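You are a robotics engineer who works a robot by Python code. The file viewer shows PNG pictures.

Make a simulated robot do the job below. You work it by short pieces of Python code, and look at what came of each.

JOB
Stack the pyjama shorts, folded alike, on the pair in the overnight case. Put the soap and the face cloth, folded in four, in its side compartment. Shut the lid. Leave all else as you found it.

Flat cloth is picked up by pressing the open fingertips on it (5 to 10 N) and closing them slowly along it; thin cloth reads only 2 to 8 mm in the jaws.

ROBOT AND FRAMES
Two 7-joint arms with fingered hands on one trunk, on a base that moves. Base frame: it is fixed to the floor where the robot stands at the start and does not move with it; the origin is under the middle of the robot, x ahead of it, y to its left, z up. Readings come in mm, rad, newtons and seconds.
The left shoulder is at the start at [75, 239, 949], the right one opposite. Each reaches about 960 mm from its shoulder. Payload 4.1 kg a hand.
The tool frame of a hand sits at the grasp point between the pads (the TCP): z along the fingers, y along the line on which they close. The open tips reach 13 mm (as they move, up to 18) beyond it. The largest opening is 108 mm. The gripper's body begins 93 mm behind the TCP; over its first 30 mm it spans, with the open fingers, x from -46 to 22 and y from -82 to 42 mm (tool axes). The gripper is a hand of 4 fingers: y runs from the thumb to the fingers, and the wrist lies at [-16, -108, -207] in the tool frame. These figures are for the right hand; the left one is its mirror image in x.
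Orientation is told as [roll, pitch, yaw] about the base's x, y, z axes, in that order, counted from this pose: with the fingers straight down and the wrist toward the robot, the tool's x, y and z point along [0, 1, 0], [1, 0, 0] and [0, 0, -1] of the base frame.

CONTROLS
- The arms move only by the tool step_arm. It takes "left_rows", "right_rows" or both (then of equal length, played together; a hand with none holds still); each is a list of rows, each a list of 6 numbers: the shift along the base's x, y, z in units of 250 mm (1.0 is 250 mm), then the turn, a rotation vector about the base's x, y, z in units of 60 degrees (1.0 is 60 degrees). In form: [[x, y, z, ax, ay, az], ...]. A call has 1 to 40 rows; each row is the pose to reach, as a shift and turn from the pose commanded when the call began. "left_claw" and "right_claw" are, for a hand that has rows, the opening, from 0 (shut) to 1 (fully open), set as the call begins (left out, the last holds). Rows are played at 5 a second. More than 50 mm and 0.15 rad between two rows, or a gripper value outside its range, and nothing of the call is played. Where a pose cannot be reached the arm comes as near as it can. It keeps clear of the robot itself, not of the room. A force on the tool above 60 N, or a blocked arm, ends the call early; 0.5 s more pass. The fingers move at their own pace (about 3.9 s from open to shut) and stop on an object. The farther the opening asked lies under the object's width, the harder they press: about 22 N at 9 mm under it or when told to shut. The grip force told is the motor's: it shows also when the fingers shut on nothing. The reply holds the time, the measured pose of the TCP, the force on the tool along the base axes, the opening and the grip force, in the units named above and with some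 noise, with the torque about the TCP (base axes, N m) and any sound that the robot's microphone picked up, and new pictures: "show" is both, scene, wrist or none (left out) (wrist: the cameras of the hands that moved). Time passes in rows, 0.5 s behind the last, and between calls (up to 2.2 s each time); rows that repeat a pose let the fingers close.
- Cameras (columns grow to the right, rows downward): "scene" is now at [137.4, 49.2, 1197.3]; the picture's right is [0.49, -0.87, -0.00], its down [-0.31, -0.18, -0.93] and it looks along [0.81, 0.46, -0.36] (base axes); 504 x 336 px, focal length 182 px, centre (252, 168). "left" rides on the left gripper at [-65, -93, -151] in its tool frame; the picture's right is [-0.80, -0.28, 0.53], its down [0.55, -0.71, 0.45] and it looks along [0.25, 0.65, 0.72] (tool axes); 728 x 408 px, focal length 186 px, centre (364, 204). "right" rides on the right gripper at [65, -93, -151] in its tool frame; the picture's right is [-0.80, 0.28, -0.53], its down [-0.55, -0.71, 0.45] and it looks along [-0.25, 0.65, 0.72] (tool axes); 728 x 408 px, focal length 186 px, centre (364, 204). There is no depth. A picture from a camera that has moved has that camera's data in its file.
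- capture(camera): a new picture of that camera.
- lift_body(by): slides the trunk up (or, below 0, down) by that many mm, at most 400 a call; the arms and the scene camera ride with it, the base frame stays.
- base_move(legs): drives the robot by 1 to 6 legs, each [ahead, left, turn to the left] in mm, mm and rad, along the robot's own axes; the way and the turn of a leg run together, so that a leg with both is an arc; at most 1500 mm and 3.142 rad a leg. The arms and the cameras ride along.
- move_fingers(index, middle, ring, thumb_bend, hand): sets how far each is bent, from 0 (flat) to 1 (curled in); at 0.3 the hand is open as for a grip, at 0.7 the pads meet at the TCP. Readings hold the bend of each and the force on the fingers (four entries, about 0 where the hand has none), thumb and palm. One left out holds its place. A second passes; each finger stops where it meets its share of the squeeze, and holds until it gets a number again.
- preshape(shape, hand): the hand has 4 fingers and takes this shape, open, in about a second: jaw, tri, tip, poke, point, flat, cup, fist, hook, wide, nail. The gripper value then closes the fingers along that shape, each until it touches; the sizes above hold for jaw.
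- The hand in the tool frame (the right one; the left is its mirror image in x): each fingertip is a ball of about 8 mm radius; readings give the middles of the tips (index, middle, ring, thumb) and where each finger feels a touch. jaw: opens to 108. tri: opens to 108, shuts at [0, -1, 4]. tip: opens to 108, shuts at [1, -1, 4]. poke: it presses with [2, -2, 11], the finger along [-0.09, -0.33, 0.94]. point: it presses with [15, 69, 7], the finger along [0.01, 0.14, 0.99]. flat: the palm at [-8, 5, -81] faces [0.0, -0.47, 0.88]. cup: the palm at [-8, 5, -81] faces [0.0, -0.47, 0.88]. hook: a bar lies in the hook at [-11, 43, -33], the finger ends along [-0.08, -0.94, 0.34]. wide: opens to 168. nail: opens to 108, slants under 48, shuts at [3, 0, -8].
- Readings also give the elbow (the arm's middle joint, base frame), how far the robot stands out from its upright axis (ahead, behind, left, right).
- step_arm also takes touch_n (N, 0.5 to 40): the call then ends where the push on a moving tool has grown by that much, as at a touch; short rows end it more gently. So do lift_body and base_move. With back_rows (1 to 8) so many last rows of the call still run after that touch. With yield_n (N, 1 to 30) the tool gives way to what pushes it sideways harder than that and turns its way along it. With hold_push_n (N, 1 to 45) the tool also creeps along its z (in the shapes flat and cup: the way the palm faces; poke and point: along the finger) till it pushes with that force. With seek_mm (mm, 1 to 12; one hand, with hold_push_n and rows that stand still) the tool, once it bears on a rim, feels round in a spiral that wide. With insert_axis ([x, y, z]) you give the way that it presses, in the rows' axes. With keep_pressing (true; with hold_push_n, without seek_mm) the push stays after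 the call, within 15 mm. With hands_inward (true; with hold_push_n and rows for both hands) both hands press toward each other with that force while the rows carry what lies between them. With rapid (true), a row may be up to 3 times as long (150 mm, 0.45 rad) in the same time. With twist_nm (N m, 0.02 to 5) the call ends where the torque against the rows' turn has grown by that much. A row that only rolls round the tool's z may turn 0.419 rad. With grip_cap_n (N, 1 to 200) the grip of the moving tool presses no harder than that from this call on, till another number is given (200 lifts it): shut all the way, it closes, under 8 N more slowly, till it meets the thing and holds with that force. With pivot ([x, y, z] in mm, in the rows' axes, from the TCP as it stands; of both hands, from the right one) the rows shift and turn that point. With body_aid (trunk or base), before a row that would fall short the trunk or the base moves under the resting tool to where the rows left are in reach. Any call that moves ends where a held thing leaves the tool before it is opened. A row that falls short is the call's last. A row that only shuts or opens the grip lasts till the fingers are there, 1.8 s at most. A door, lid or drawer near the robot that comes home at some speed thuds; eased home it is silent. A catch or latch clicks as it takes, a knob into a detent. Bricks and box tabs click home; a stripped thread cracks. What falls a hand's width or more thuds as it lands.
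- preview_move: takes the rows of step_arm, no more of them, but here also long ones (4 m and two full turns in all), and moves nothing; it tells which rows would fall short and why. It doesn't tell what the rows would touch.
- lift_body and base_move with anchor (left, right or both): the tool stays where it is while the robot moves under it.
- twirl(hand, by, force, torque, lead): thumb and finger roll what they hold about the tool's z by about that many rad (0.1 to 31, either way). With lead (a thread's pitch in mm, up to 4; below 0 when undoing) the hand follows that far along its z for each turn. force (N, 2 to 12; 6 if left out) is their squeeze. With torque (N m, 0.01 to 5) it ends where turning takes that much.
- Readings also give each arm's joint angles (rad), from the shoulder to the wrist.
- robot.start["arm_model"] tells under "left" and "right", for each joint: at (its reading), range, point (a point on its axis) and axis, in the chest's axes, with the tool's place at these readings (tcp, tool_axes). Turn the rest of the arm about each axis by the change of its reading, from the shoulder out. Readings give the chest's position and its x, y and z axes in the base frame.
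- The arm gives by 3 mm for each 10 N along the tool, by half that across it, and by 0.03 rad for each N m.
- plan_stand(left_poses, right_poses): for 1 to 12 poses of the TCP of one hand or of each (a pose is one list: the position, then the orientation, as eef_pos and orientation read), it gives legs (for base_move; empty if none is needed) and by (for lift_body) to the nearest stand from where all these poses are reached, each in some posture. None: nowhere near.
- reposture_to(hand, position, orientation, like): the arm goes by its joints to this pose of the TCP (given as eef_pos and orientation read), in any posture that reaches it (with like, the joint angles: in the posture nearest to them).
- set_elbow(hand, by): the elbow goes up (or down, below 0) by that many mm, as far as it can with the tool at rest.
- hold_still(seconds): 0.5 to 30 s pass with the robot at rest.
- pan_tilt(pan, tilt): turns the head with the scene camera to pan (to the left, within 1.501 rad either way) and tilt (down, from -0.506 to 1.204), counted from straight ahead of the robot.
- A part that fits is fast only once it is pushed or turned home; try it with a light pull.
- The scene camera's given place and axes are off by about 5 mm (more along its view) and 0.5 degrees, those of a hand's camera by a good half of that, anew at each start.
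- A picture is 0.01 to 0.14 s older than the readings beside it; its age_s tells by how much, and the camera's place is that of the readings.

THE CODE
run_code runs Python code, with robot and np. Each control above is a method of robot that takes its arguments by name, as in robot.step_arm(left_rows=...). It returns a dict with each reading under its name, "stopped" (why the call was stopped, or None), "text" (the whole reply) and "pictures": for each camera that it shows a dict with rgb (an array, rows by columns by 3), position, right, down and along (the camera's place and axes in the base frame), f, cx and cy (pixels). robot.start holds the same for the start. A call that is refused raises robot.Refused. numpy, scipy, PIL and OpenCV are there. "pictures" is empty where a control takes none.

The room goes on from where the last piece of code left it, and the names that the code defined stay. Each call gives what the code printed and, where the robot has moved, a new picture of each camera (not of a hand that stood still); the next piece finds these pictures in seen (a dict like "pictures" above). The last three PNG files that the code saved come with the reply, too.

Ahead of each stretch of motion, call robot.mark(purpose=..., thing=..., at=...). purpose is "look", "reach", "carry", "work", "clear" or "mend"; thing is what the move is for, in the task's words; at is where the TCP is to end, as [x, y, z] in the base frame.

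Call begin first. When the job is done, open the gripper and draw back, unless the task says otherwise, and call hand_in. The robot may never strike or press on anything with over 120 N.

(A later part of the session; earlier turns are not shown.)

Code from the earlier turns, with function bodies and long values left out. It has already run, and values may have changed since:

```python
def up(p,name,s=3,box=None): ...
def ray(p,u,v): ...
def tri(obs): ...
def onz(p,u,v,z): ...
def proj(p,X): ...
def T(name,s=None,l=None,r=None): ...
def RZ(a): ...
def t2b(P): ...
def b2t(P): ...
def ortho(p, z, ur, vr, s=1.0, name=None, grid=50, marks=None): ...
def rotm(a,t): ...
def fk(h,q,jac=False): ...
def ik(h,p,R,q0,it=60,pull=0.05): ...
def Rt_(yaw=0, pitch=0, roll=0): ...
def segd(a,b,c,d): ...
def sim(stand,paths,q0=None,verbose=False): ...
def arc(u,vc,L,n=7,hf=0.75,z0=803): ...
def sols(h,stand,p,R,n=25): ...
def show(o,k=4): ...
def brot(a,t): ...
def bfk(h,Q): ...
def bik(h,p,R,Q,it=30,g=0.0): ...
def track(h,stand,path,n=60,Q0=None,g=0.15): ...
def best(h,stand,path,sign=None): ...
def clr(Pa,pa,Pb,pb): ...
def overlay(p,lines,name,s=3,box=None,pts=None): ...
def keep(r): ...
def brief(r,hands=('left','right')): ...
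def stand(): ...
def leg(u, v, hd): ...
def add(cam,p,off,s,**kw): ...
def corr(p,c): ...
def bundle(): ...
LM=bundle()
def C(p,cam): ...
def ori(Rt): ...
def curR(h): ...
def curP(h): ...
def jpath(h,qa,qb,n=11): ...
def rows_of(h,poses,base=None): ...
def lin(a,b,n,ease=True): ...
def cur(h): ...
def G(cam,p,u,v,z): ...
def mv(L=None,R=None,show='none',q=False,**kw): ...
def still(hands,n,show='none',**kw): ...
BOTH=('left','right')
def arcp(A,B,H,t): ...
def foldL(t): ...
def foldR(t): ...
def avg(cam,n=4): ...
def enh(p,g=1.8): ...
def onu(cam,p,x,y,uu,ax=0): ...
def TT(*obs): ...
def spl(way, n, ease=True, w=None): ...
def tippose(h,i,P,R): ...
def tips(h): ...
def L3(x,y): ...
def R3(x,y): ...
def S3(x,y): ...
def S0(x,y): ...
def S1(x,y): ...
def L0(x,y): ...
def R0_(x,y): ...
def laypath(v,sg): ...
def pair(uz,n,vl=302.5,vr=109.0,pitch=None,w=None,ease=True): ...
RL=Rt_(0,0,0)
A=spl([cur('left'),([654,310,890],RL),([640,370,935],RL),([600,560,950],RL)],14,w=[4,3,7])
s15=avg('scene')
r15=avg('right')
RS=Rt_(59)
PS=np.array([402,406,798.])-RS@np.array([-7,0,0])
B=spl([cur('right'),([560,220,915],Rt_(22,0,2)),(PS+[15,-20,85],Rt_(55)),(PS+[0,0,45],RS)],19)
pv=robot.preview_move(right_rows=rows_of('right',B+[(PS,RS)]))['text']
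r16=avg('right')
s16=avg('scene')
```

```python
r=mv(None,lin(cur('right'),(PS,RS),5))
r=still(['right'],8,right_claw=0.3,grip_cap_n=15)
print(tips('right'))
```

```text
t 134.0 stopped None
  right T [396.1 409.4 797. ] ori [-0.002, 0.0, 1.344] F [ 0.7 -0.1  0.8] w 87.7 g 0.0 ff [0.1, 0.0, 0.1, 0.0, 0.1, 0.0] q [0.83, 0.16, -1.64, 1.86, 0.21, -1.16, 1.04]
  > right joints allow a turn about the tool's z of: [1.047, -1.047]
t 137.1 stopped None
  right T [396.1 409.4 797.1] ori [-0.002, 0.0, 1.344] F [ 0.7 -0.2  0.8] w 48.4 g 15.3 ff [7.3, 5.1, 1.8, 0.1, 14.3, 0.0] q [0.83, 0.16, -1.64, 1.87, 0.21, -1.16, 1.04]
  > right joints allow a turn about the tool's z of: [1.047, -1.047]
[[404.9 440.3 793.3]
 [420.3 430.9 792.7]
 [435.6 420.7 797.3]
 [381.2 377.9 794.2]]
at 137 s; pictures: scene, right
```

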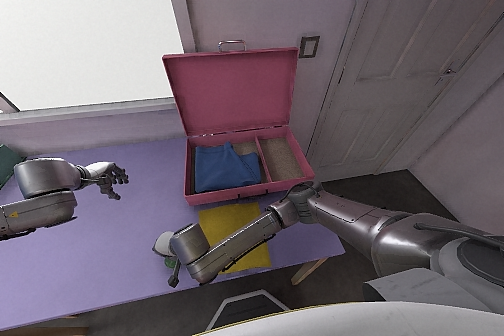

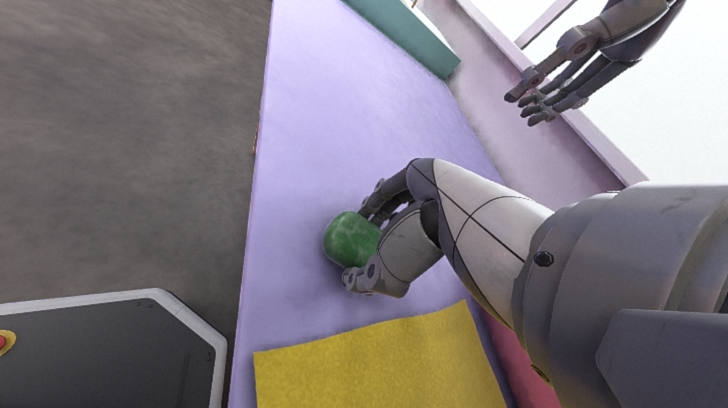

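```python
PT=np.array([856,-75,807.])
B=spl([cur('right'),(curP('right')+[0,0,60],RS),([520,270,915],Rt_(42)),([800,-45,915],Rt_(4)),(PT+[0,0,70],Rt_(0)),(PT+[0,0,6],Rt_(0))],32)
print(robot.preview_move(right_rows=rows_of('right',B+[(PT,Rt_(0))]))['text'])
def cpath(v,roll,P):
    out=[]
    for a,b in zip(P[:-1],P[1:]): out+=lin(((a[0],v,a[1]),Rt_(0,a[2],roll)),((b[0],v,b[1]),Rt_(0,b[2],roll)),3,False)
    return out
P=[(434,880,0),(434,794,0),(470,880,0),(530,935,0),(500,900,10),(400,812,20),(400,880,0)]
for st in [stand(),(33,201,0,1340),(-30,201,0,1268),(-30,201,0,1200)]:
    o=[]
    for h,v,ro in(('left',304,-4),('right',120,4)):
        b=best(h,st,cpath(v,ro,P))[-1];o.append(b[0])
    print(np.round(st),o,np.round(b[1][0],2).tolist(),np.round(b[1][8],2).tolist(),np.round(b[1][14],2).tolist(),b[2][14,3])
```

```text
every row is in reach
right fingertips at the last pose, as now bent (base frame): [[864.0, 211.0, 803.0], [869.0, 193.0, 803.0], [874.0, 176.0, 807.0], [805.0, 180.0, 804.0]]
[  33.  202.    1. 1269.] [0.07, 0.1] [-0.29, -0.2, -0.6, 2.27, -0.48, -1.48, 0.28] [0.21, 0.01, -0.56, 2.24, -0.22, -1.84, 0.56] [-0.37, 0.3, -0.91, 2.15, -0.86, -1.0, 1.03] [ -24.9 -121.3  915.5]
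[  33  201    0 1340] [0.22, 0.26] [-0.29, -0.02, -0.66, 2.11, -0.43, -1.3, 0.51] [0.14, 0.13, -0.66, 2.13, -0.19, -1.62, 0.7] [-0.35, 0.32, -0.9, 1.92, -0.96, -0.85, 1.25] [ -20.9 -131.   986.1]
[ -30  201    0 1268] [0.17, 0.2] [-0.02, -0.02, -0.61, 2.16, -0.32, -1.57, 0.52] [0.38, 0.13, -0.56, 2.09, -0.04, -1.78, 0.71] [-0.16, 0.33, -0.92, 2.09, -0.71, -1.1, 1.07] [  -6.2 -138.6  899.4]
[ -30  201    0 1200] [0.04, 0.04] [0.05, -0.19, -0.52, 2.26, -0.39, -1.76, 0.33] [0.48, 0.0, -0.44, 2.14, -0.08, -1.97, 0.57] [-0.14, 0.25, -0.89, 2.27, -0.65, -1.27, 0.86] [   2.2 -110.9  824.2]
at 137 s; pictures: scene
```

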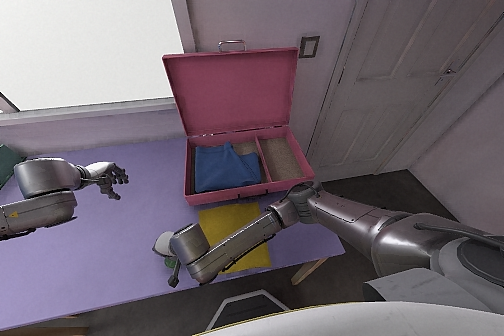

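```python
robot.mark(purpose="carry",thing="soap",at=t2b(PT).tolist())
r=mv(None,B)
if r['stopped'] is None and r['right_gripper_width']>40:
    r=mv(None,lin(cur('right'),(PT+[0,0,-6],Rt_(0)),6,False),touch_n=5)
```

```text
t 144.0 stopped None
  right T [856.6 -75.2 812.9] ori [0.002, 0.002, 0.314] F [-0.3  1.1 -0.2] w 48.0 g 15.2 ff [7.2, 5.0, 1.6, 0.1, 13.8, 0.0] q [0.93, 0.65, -1.15, 1.08, 0.71, -0.75, 0.88]
  > right joints allow a turn about the tool's z of: [1.047, -0.349]
t 145.8 stopped stopped in row 6 (right hand): the force on the tool changed by as much as was asked; the commanded pose now lies on the row's line, as far along as the tool got
  right T [856.5 -74.7 806.8] ori [0.002, -0.002, 0.314] F [-0.4  0.8  1.4] w 48.4 g 15.7 ff [7.1, 5.1, 1.8, 0.0, 13.9, 0.0] q [0.92, 0.64, -1.15, 1.06, 0.7, -0.74, 0.88]
  > right joints allow a turn about the tool's z of: [1.047, -0.349]
  > stopped in row 6 (right hand): the force on the tool changed by as much as was asked; the commanded pose now lies on the row's line, as far along as the tool got
at 146 s; pictures: scene, right
```

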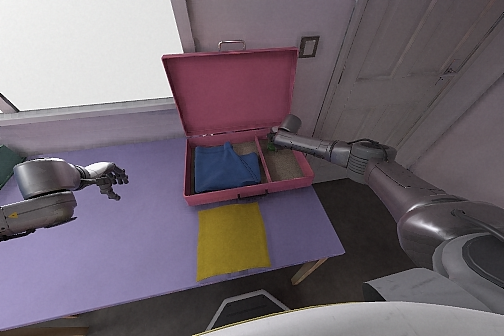

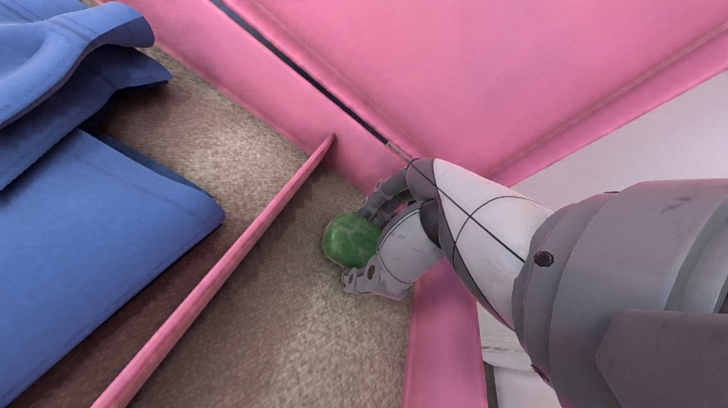

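```python
robot.mark(purpose="clear",thing="soap",at=t2b([856,-75,945]).tolist())
P=curP('right')
r=mv(None,[(P,Rt_(0))]*3+lin((P,Rt_(0)),(P+[0,0,20],Rt_(0)),3),right_claw=0.63,grip_cap_n=200)
brief(robot.lift_body(by=120));print(stand())
RL=Rt_(-1,0,-4);RR=Rt_(-1,0,4)
A=spl([cur('left'),([440,320,880],RL),([434,304,840],RL),([434,304,803],RL)],22,w=[16,3,3])
B=spl([cur('right'),([540,70,915],RR),([436,118,845],RR),([430.5,120,803],RR)],22,w=[13,6,3])
tail=lambda v,ro:[([u,v,z],Rt_(0,p,ro)) for u,z,p in[(434,795,0),(470,880,0),(530,935,0),(500,900,10),(400,812,20)]]
print(robot.preview_move(left_rows=rows_of('left',A+tail(304,-4)),right_rows=rows_of('right',B+tail(120,4)))['text'])
s17=avg('scene');ortho(enh(C(s17,'scene'),1.3),787,(280,600),(40,400),3,'o1.png',grid=20)
```

```text
t 147.6 stopped None
  right T [856.1 -75.1 826.5] ori [0.002, -0.002, 0.314] F [ 1.3  0.1 -0.7] w 66.0 g 0.1 ff [0.0, 0.1, 0.1, 0.0, 0.0, 0.0] q [0.93, 0.67, -1.14, 1.12, 0.71, -0.78, 0.88]
  > right joints allow a turn about the tool's z of: [1.222, -0.524]
t 149.6 stopped None
  left T [ 600.9  559.6 1067.8] ori [-0.002, 0.002, 0.316] F [ 0.9 -0.7  1.5] w 47.4 g 0.1 ff [0.0, 0.0, 0.1, 0.0, 0.1, 0.0] q [0.78, 1.46, -1.25, 2.22, 0.53, -0.91, 1.37]
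  right T [856.9 -75.1 945. ] ori [0.002, 0.0, 0.314] F [-0.4  0.7  0.5] w 66.0 g 0.1 ff [0.1, 0.0, 0.0, 0.1, 0.1, 0.0] q [0.93, 0.67, -1.14, 1.11, 0.71, -0.78, 0.88]
(np.float64(32.93868085858961), np.float64(201.6929431172444), np.float64(0.6211283417517557), 1390.5)
every row is in reach
left fingertips at the last pose, as now bent (base frame): [[318.0, 414.0, 821.0], [313.0, 431.0, 820.0], [307.0, 449.0, 822.0], [257.0, 407.0, 799.0]]
right fingertips at the last pose, as now bent (base frame): [[376.0, 259.0, 824.0], [383.0, 241.0, 823.0], [388.0, 224.0, 826.0], [306.0, 222.0, 797.0]]
at 150 s; pictures: scene, right, left, o1.png
```

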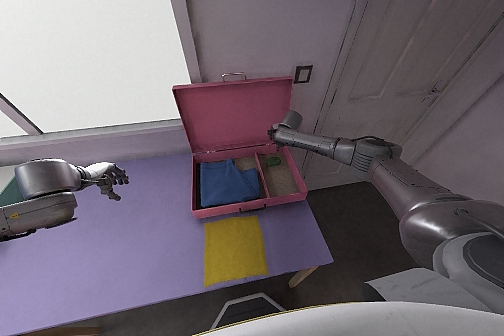

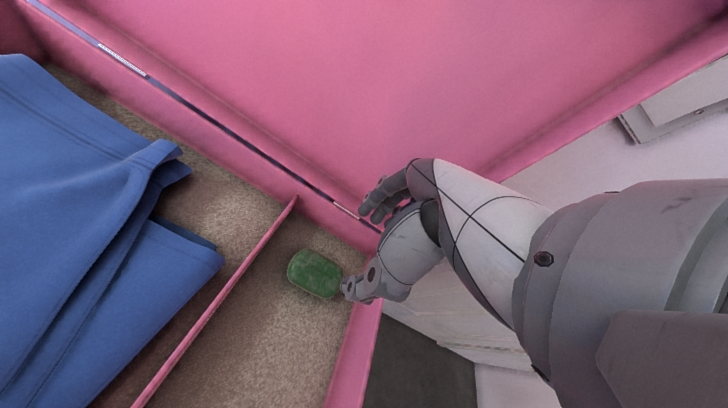

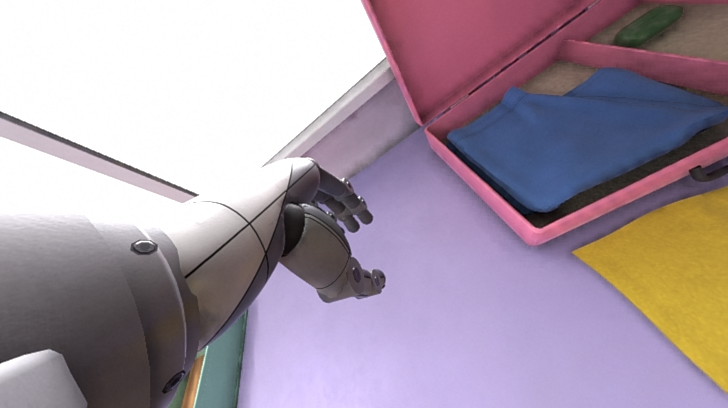

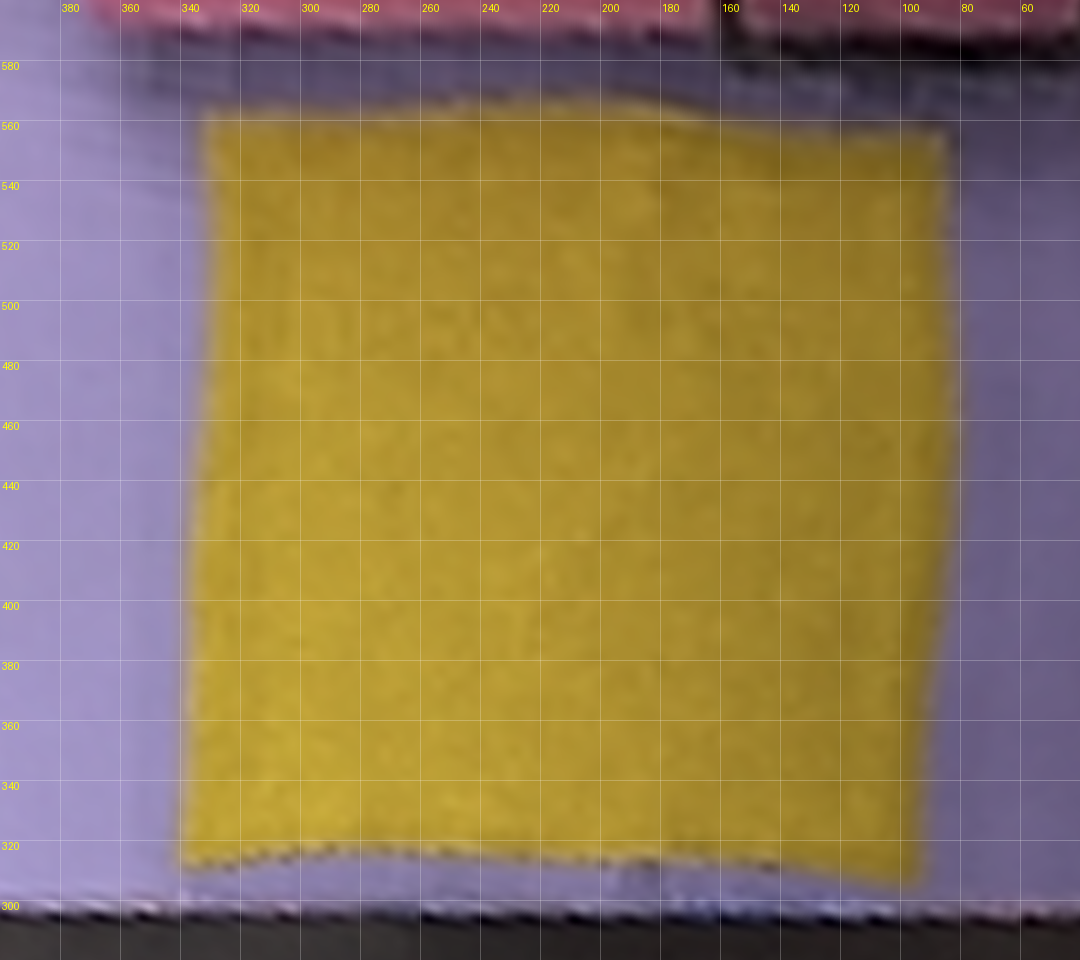

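```python
RL=Rt_(-1.8,0,-4);RR=Rt_(-1.8,0,4)
robot.mark(purpose="reach",thing="face cloth",at=t2b([431.5,116,796]).tolist())
A=spl([cur('left'),([443,320,880],RL),([437,301,840],RL),([437,301,803],RL)],22,w=[16,3,3])
B=spl([cur('right'),([540,70,915],RR),([436,114,845],RR),([431.5,116,803],RR)],22,w=[13,6,3])
r=mv(A,B,left_claw=0.42,right_claw=0.42)
r=still(BOTH,14,hold_push_n=7)
print(tips('left'),tips('right'))
l18,r18=avg('left'),avg('right')
ortho(C(l18,'left'),785,(280,600),(40,400),3,'o1.png',grid=20);ortho(C(r18,'right'),785,(280,600),(40,400),3,'o2.png',grid=20)
```

```text
t 155.1 stopped None
  left T [435.7 302.1 804.2] ori [-0.065, -0.002, 0.285] F [-0.6 -0.6  1.5] w 44.6 g 0.1 ff [0.0, 0.0, 0.0, 0.1, 0.0, 0.0] q [0.38, 0.68, -1.53, 1.93, -0.28, -1.22, 1.74]
  right T [430.2 116.8 804.9] ori [0.068, 0.003, 0.283] F [-0.3 -0.   0.4] w 45.6 g 0.0 ff [0.1, 0.1, 0.0, 0.1, 0.0, 0.0] q [0.24, 0.59, -1.39, 1.91, -0.33, -1.29, 1.64]
  > left joints allow a turn about the tool's z of: [6.283, -0.873]
  > right joints allow a turn about the tool's z of: [0.873, -6.283]
t 158.1 stopped None
  left T [435.9 300.5 793. ] ori [-0.065, -0.004, 0.283] F [-0.6 -0.8  6.4] w 45.0 g 0.1 ff [0.1, 0.1, 0.0, 0.0, 0.0, 0.1] q [0.37, 0.67, -1.53, 1.89, -0.3, -1.2, 1.74]
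  right T [430.1 117.7 794.7] ori [0.068, -0.002, 0.283] F [-1.3 -0.1  7. ] w 45.6 g 0.2 ff [0.1, 0.1, 0.0, 0.0, 0.0, 0.0] q [0.23, 0.58, -1.39, 1.87, -0.34, -1.26, 1.65]
  > left joints allow a turn about the tool's z of: [6.283, -0.873]
  > right joints allow a turn about the tool's z of: [0.873, -6.283]
[[465.4 290.1 789.5]
 [466.3 310.1 788.1]
 [467.4 327.  791.1]
 [405.1 304.5 789.2]] [[460.5 124.9 790.4]
 [459.  107.2 789.9]
 [460.5  89.5 792.7]
 [399.1 116.  791.6]]
at 158 s; pictures: scene, right, left, o1.png, o2.png
```

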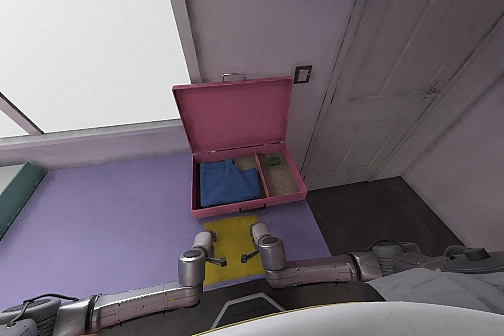

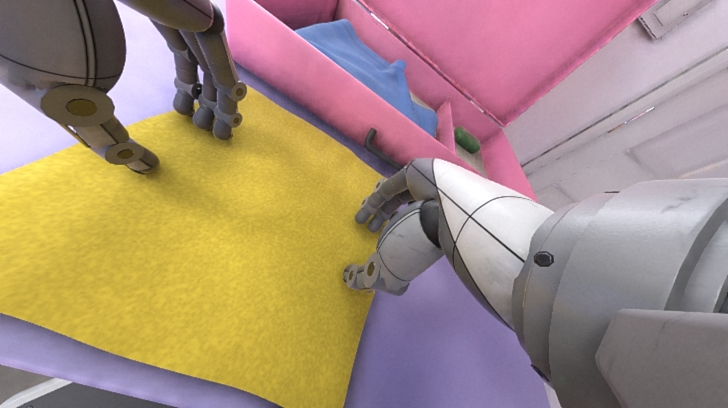

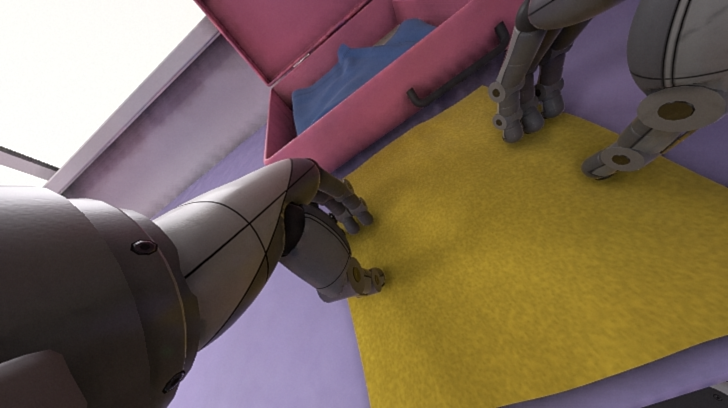

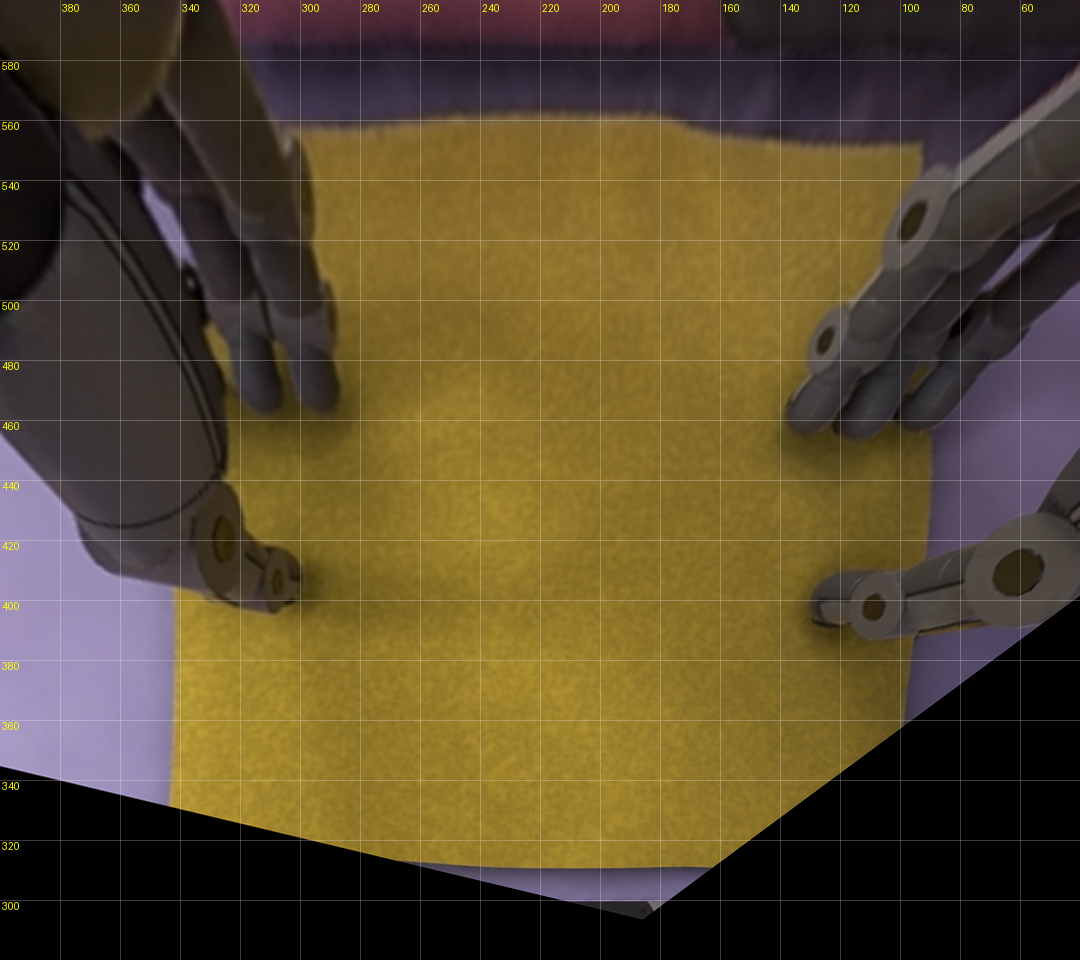

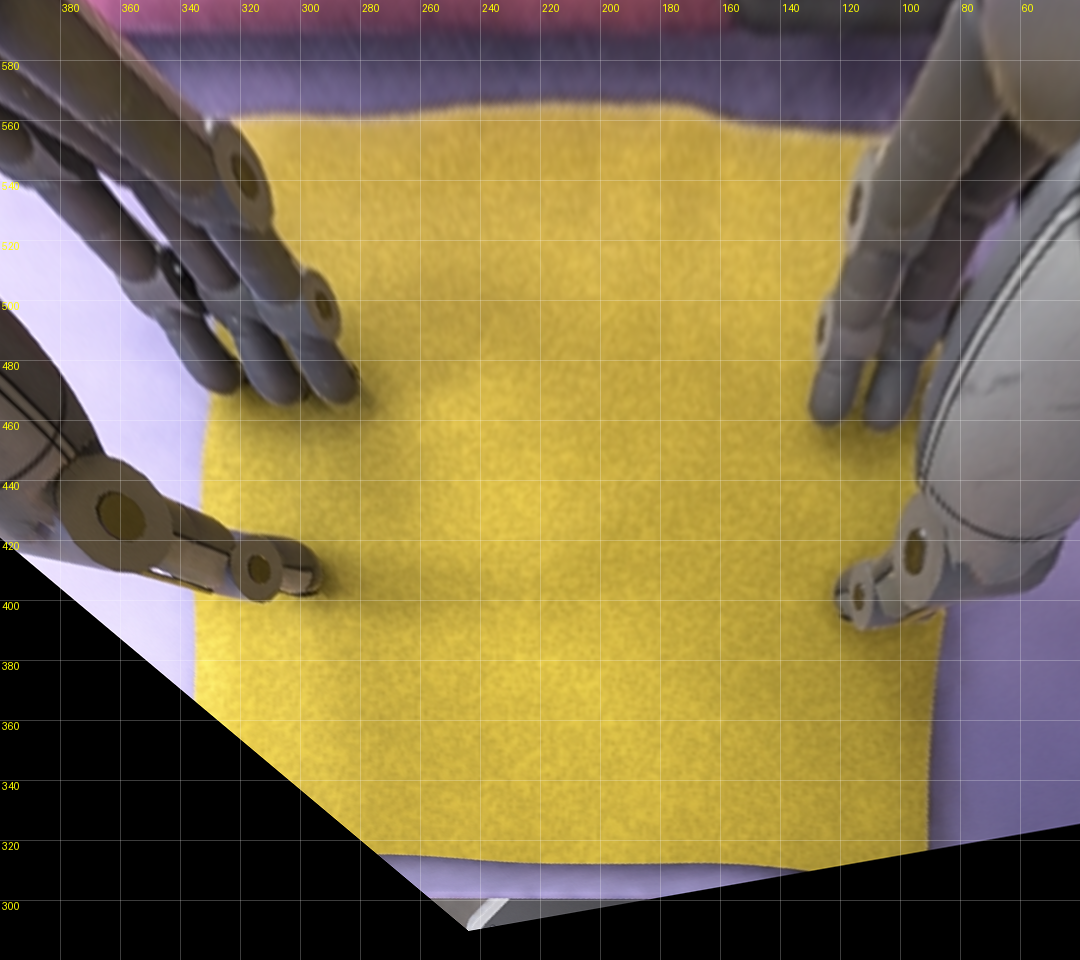

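```python
robot.mark(purpose="work",thing="face cloth, first fold",at=t2b([385,116,808]).tolist())
r=still(BOTH,10,hold_push_n=7,left_claw=0,right_claw=0)
A,B=pair([(438,835),(470,885),(528,915)],14,vl=301.5,vr=116.5)
r=mv(A,B)
l18,r18=avg('left'),avg('right')
up(enh(l18,1.5),'a.png',3.5,(300,30,728,408));up(enh(r18,1.1),'b.png',3.5,(0,30,440,408))
```

```text
t 162.8 stopped None
  left T [435.6 300.4 793.3] ori [-0.066, -0.002, 0.283] F [ 0.1 -1.5  7. ] w 0.0 g 21.9 ff [0.1, 0.0, 0.1, 0.0, 0.1, 0.1] q [0.37, 0.67, -1.53, 1.89, -0.3, -1.2, 1.74]
  right T [429.5 118.7 796.1] ori [0.072, 0.002, 0.283] F [-2.1  2.8  7.2] w 0.0 g 21.9 ff [0.0, 0.1, 0.1, 0.1, 0.0, 0.0] q [0.23, 0.58, -1.39, 1.88, -0.34, -1.26, 1.65]
  > left joints allow a turn about the tool's z of: [6.283, -0.873]
  > right joints allow a turn about the tool's z of: [0.873, -6.283]
t 166.1 stopped None
  left T [528.3 300.7 912. ] ori [-0.077, 0.003, 0.318] F [-1.5 -4.6 -0.3] w 0.0 g 21.7 ff [0.0, 0.0, 0.0, 0.0, 0.1, 0.0] q [0.57, 0.73, -1.37, 2.09, 0.03, -1.35, 1.61]
  right T [528.5 115.9 912.6] ori [0.07, 0.003, 0.311] F [-0.6  4.1 -0.2] w 0.0 g 21.7 ff [0.0, 0.0, 0.0, 0.0, 0.0, 0.0] q [0.45, 0.63, -1.23, 2.07, -0.02, -1.42, 1.48]
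  > left joints allow a turn about the tool's z of: [6.283, -0.873]
  > right joints allow a turn about the tool's z of: [0.698, -6.283]
at 166 s; pictures: scene, right, left, a.png, b.png
```

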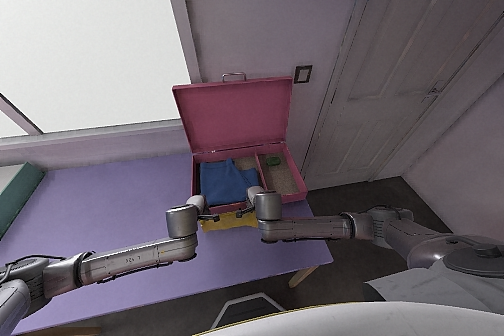

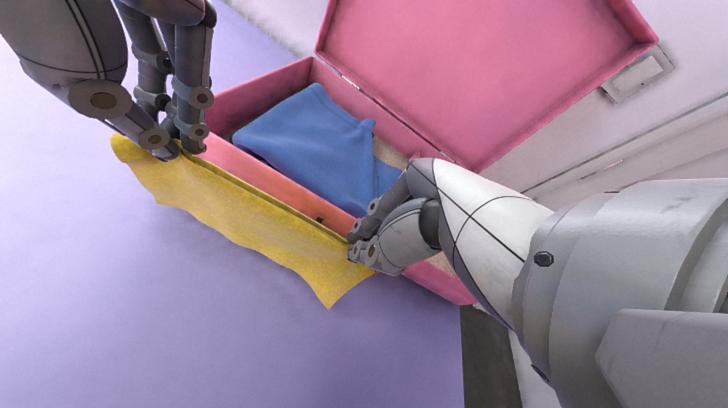

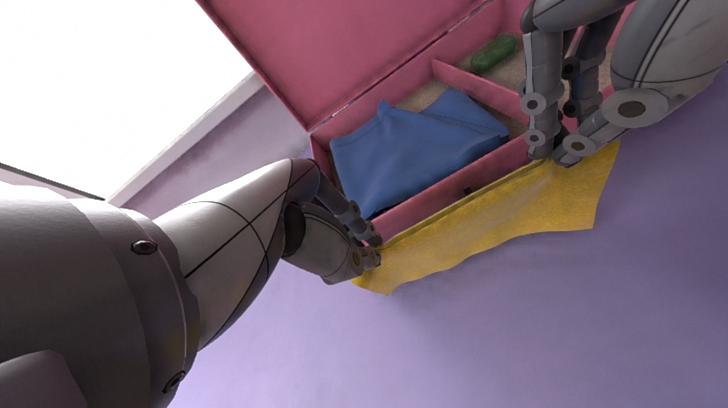

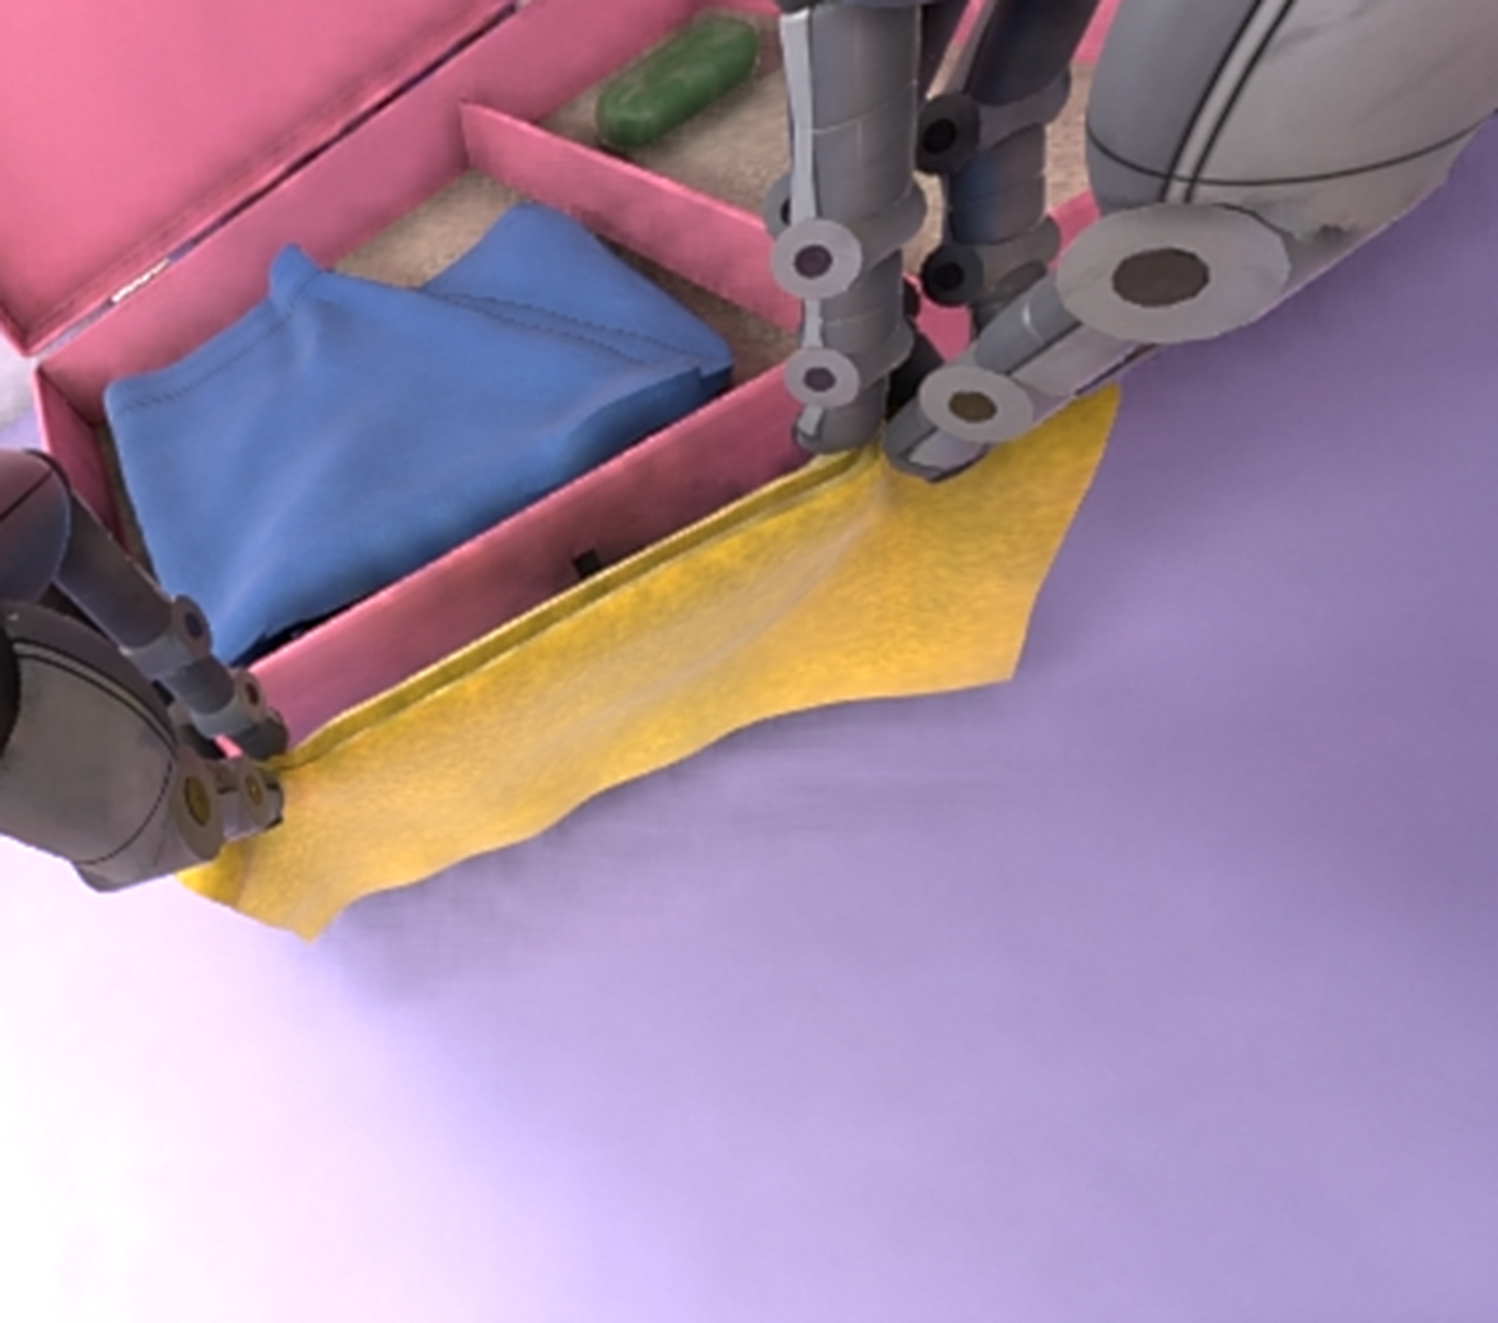

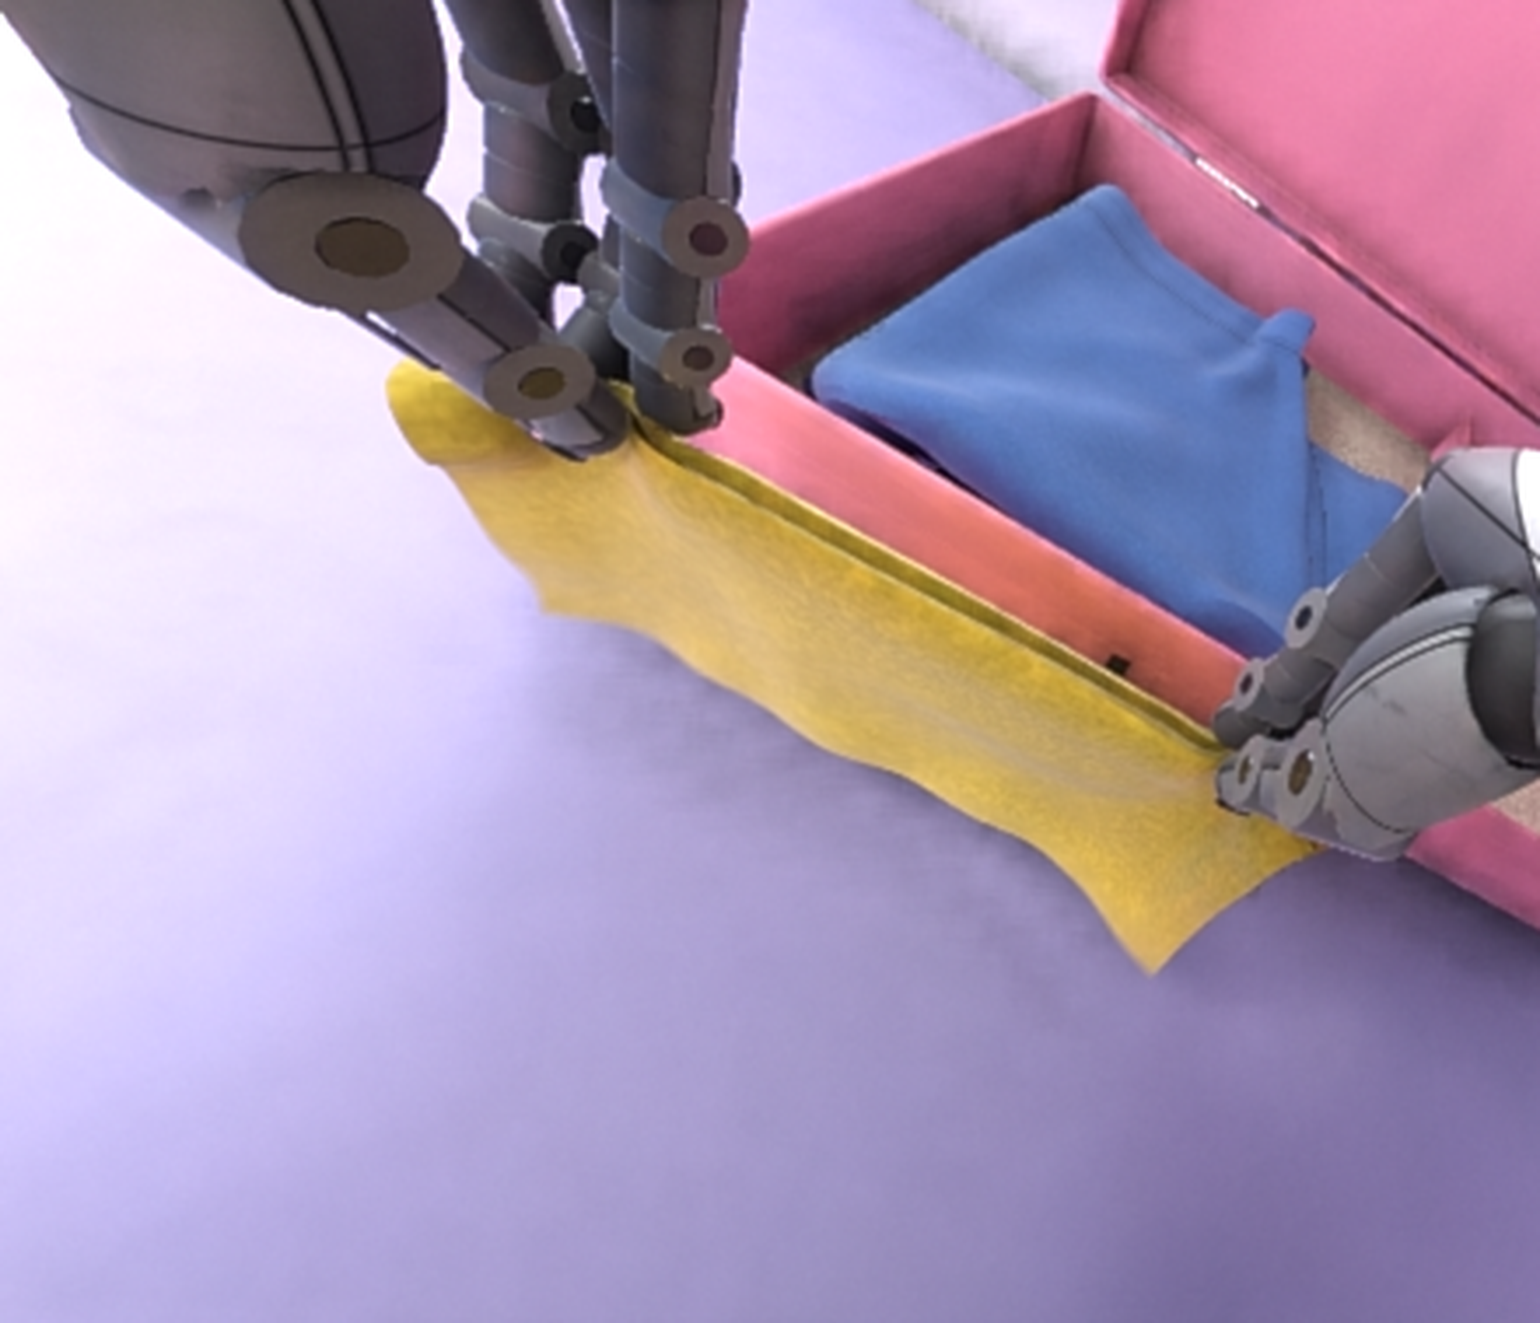

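```python
print('near R corner',TT(('right',r18,1152/3.5,30+975/3.5),('left',l18,300+1012/3.5,30+680/3.5)))
print('near L corner',TT(('right',r18,542/3.5,30+610/3.5),('left',l18,300+312/3.5,30+940/3.5)))
print(tips('left'),tips('right'))
s18=avg('scene',8)
up(enh(r18,1.1),'a.png',9,(100,110,260,240));up(enh(l18,1.5),'b.png',9,(470,115,630,245));up(enh(s18,1.5),'c.png',12,(180,185,290,245))
```

```text
near R corner (array([490.7,  80.8, 775.2]), [0.8, 0.8])
near L corner (array([511.3, 341.4, 778.8]), [2.1, 2.1])
[[529.7 291.7 908.8]
 [531.2 312.2 907.4]
 [529.  329.4 909.9]
 [515.3 300.5 908.3]] [[531.6 126.  908.7]
 [532.4 107.4 906.9]
 [528.7  88.3 910.8]
 [517.4 117.3 908.9]]
at 167 s; pictures: a.png, b.png, c.png
```

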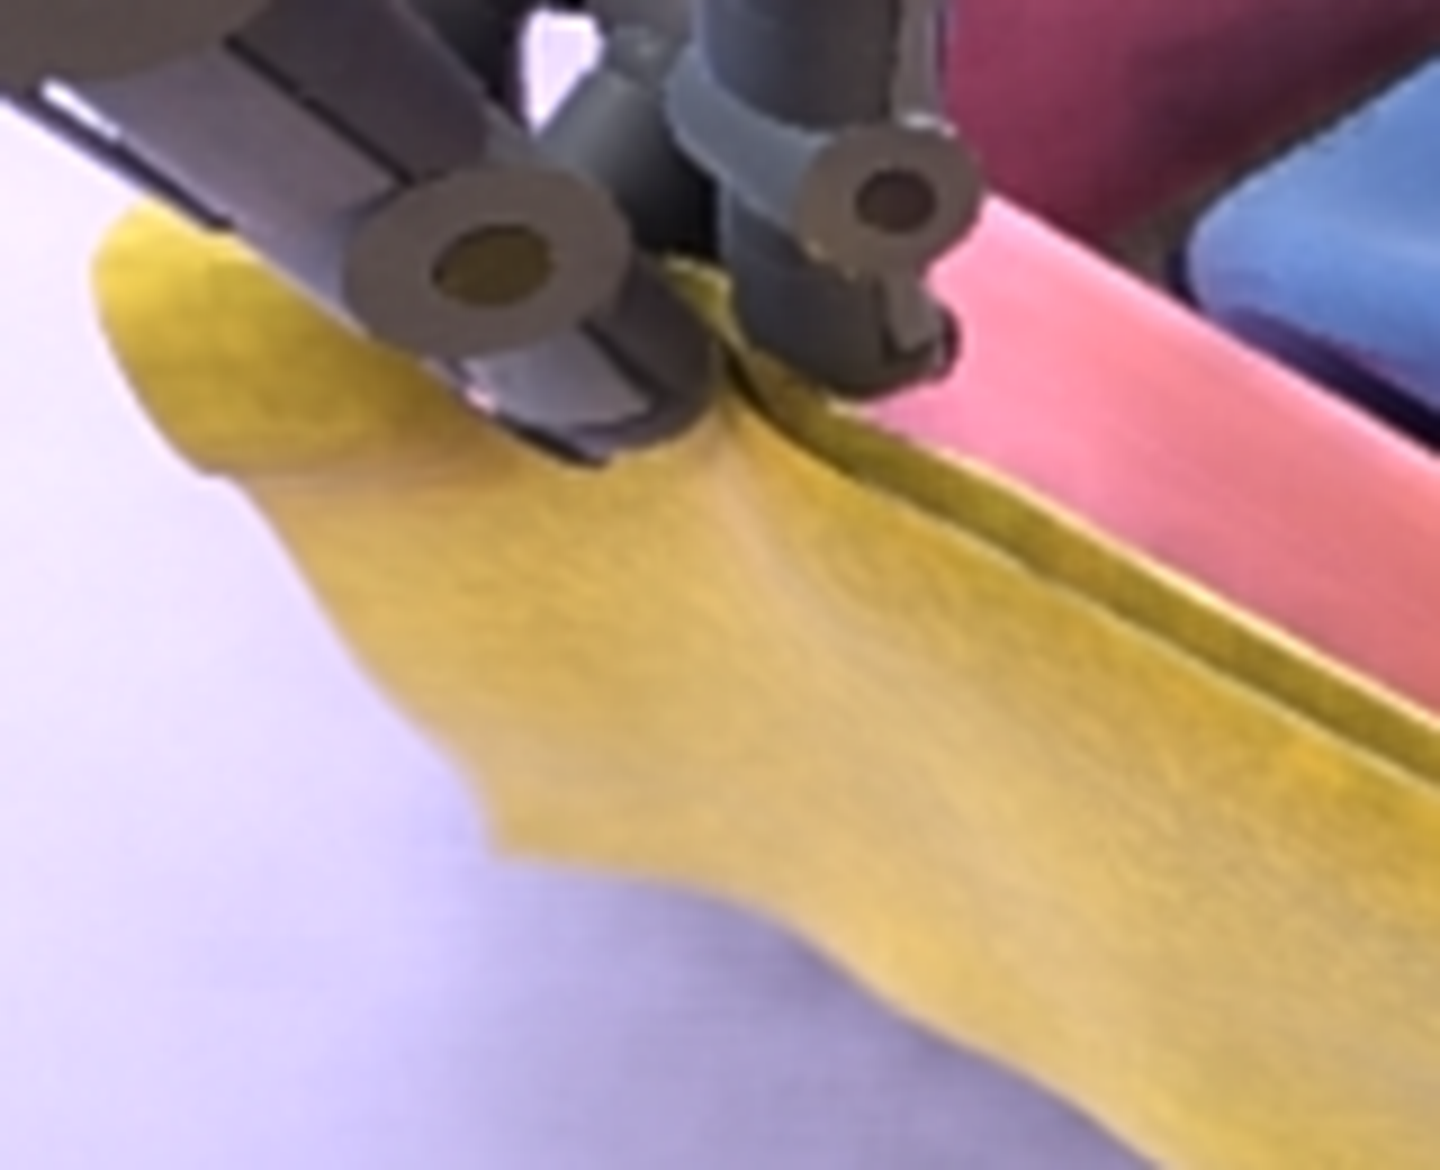

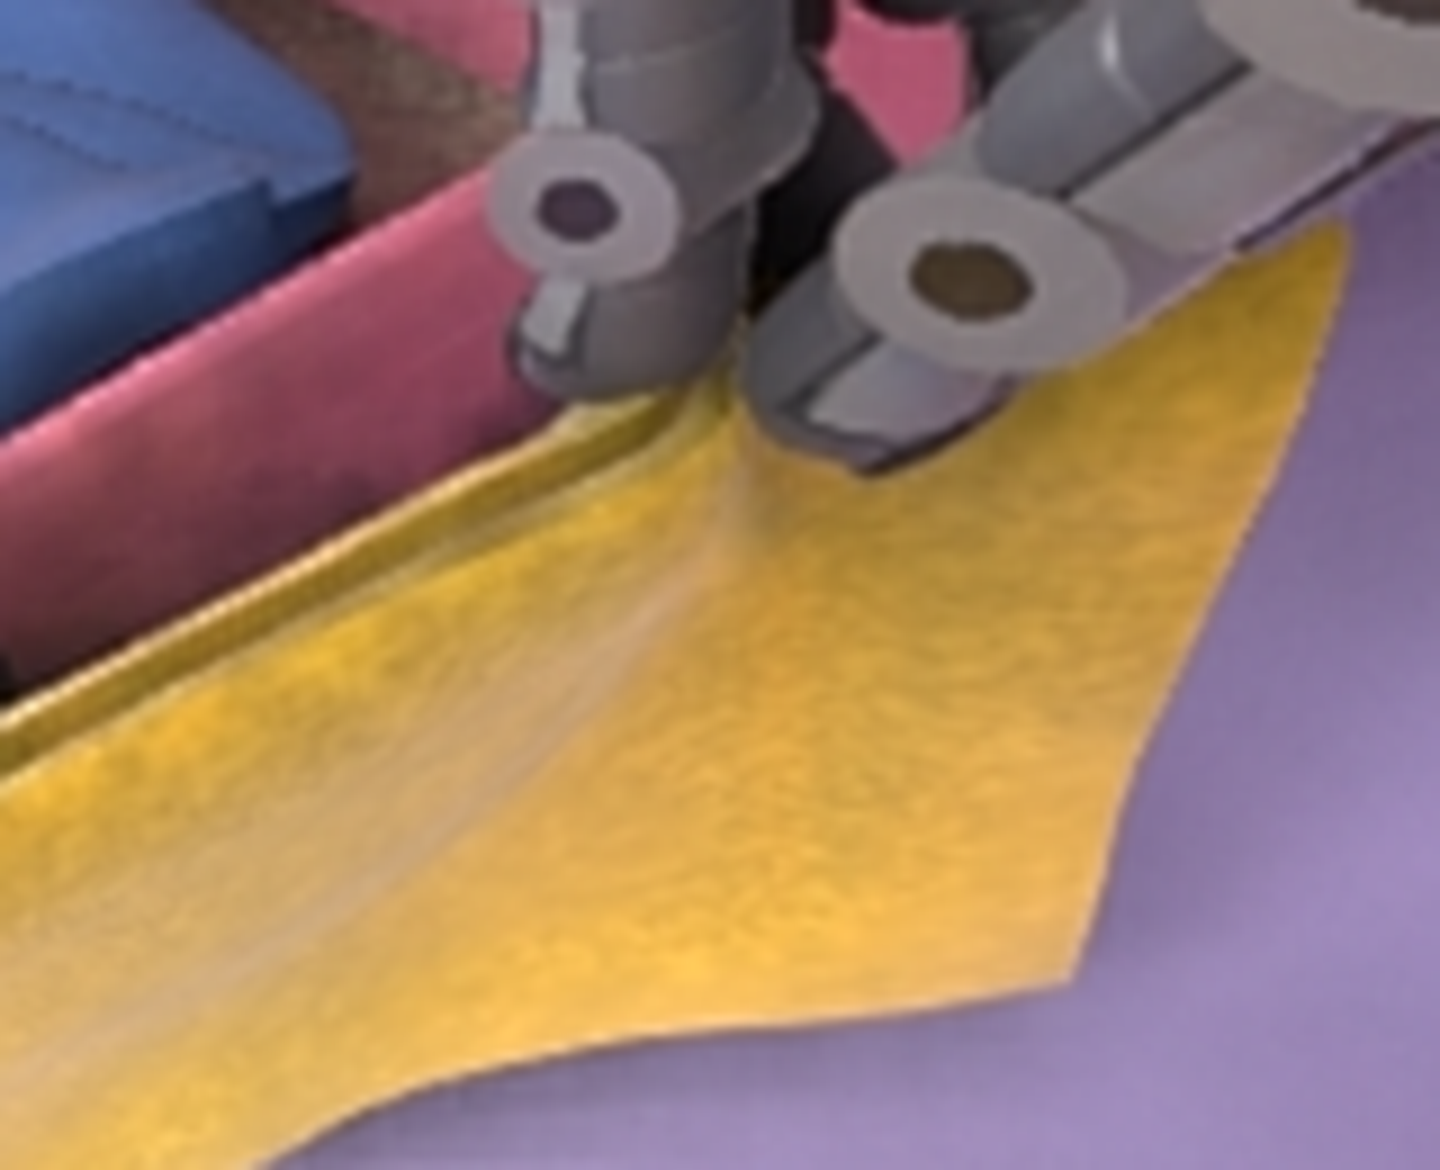

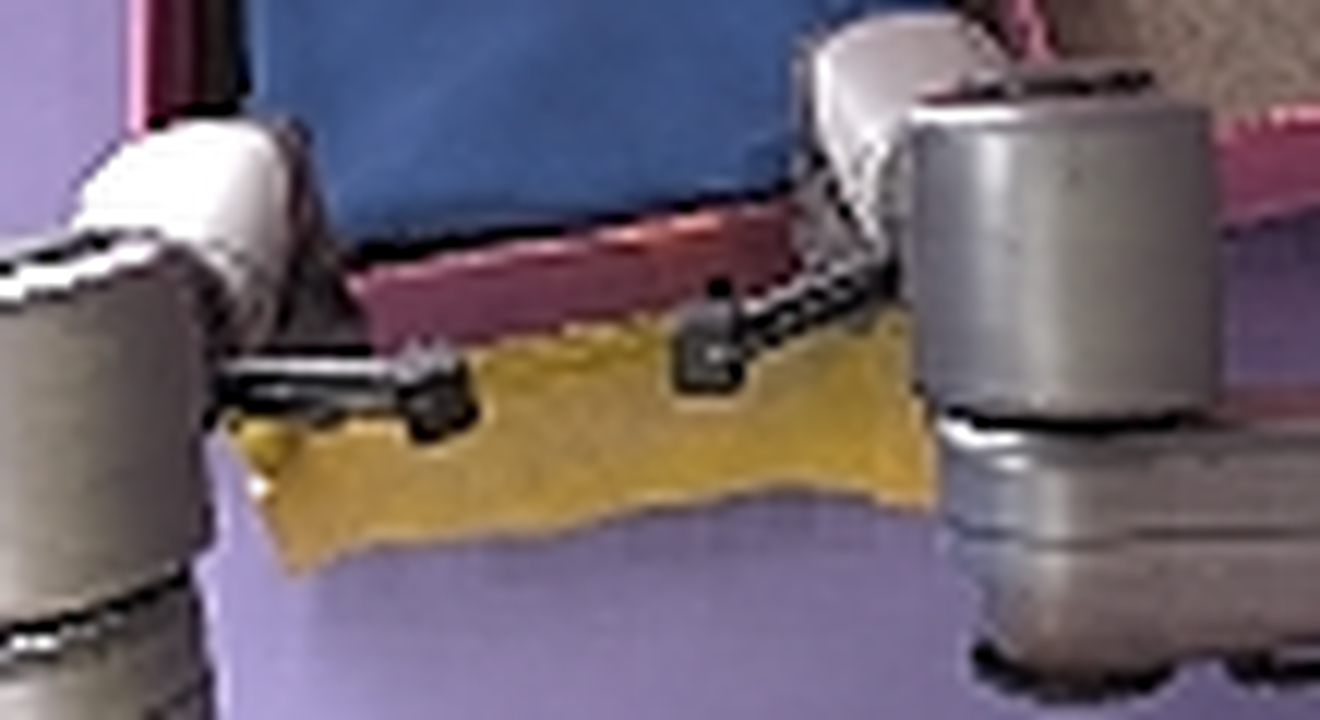

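```python
A,B=pair([(505,902),(440,858),(385,818),(362,806)],20,vl=299.5,vr=118,pitch=[0,4,9,10])
pv=robot.preview_move(left_rows=rows_of('left',A),right_rows=rows_of('right',B))['text'];print(pv)
if pv.startswith('every row'): r=mv(A,B)
l18,r18=avg('left'),avg('right')
up(enh(l18,1.5),'a.png',3.5,(300,30,728,408));up(enh(r18,1.1),'b.png',3.5,(0,30,440,408))
ortho(C(r18,'right'),788,(300,560),(40,400),3,'o2.png',grid=20)
```

```text
every row is in reach
left fingertips at the last pose, as now bent (base frame): [[257.0, 390.0, 803.0], [252.0, 409.0, 802.0], [244.0, 425.0, 804.0], [240.0, 394.0, 800.0]]
right fingertips at the last pose, as now bent (base frame): [[309.0, 233.0, 801.0], [316.0, 217.0, 801.0], [317.0, 197.0, 803.0], [298.0, 222.0, 799.0]]
t 171.9 stopped None
  left T [361.7 299.9 806.1] ori [-0.068, -0.178, 0.312] F [ 0.6 -2.8  0.3] w 0.0 g 21.9 ff [0.1, 0.0, 0.0, 0.1, 0.0, 0.1] q [0.21, 0.67, -1.62, 1.92, -0.68, -1.32, 1.88]
  right T [361.9 117.3 806.3] ori [0.061, -0.18, 0.314] F [ 1.3  1.9 -0.1] w 0.0 g 21.9 ff [0.1, 0.0, 0.0, 0.0, 0.1, 0.0] q [0.09, 0.61, -1.49, 1.9, -0.72, -1.3, 1.76]
  > left joints allow a turn about the tool's z of: [4.538, -0.873]
  > right joints allow a turn about the tool's z of: [0.873, -4.363]
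at 172 s; pictures: scene, right, left, a.png, b.png, o2.png
```

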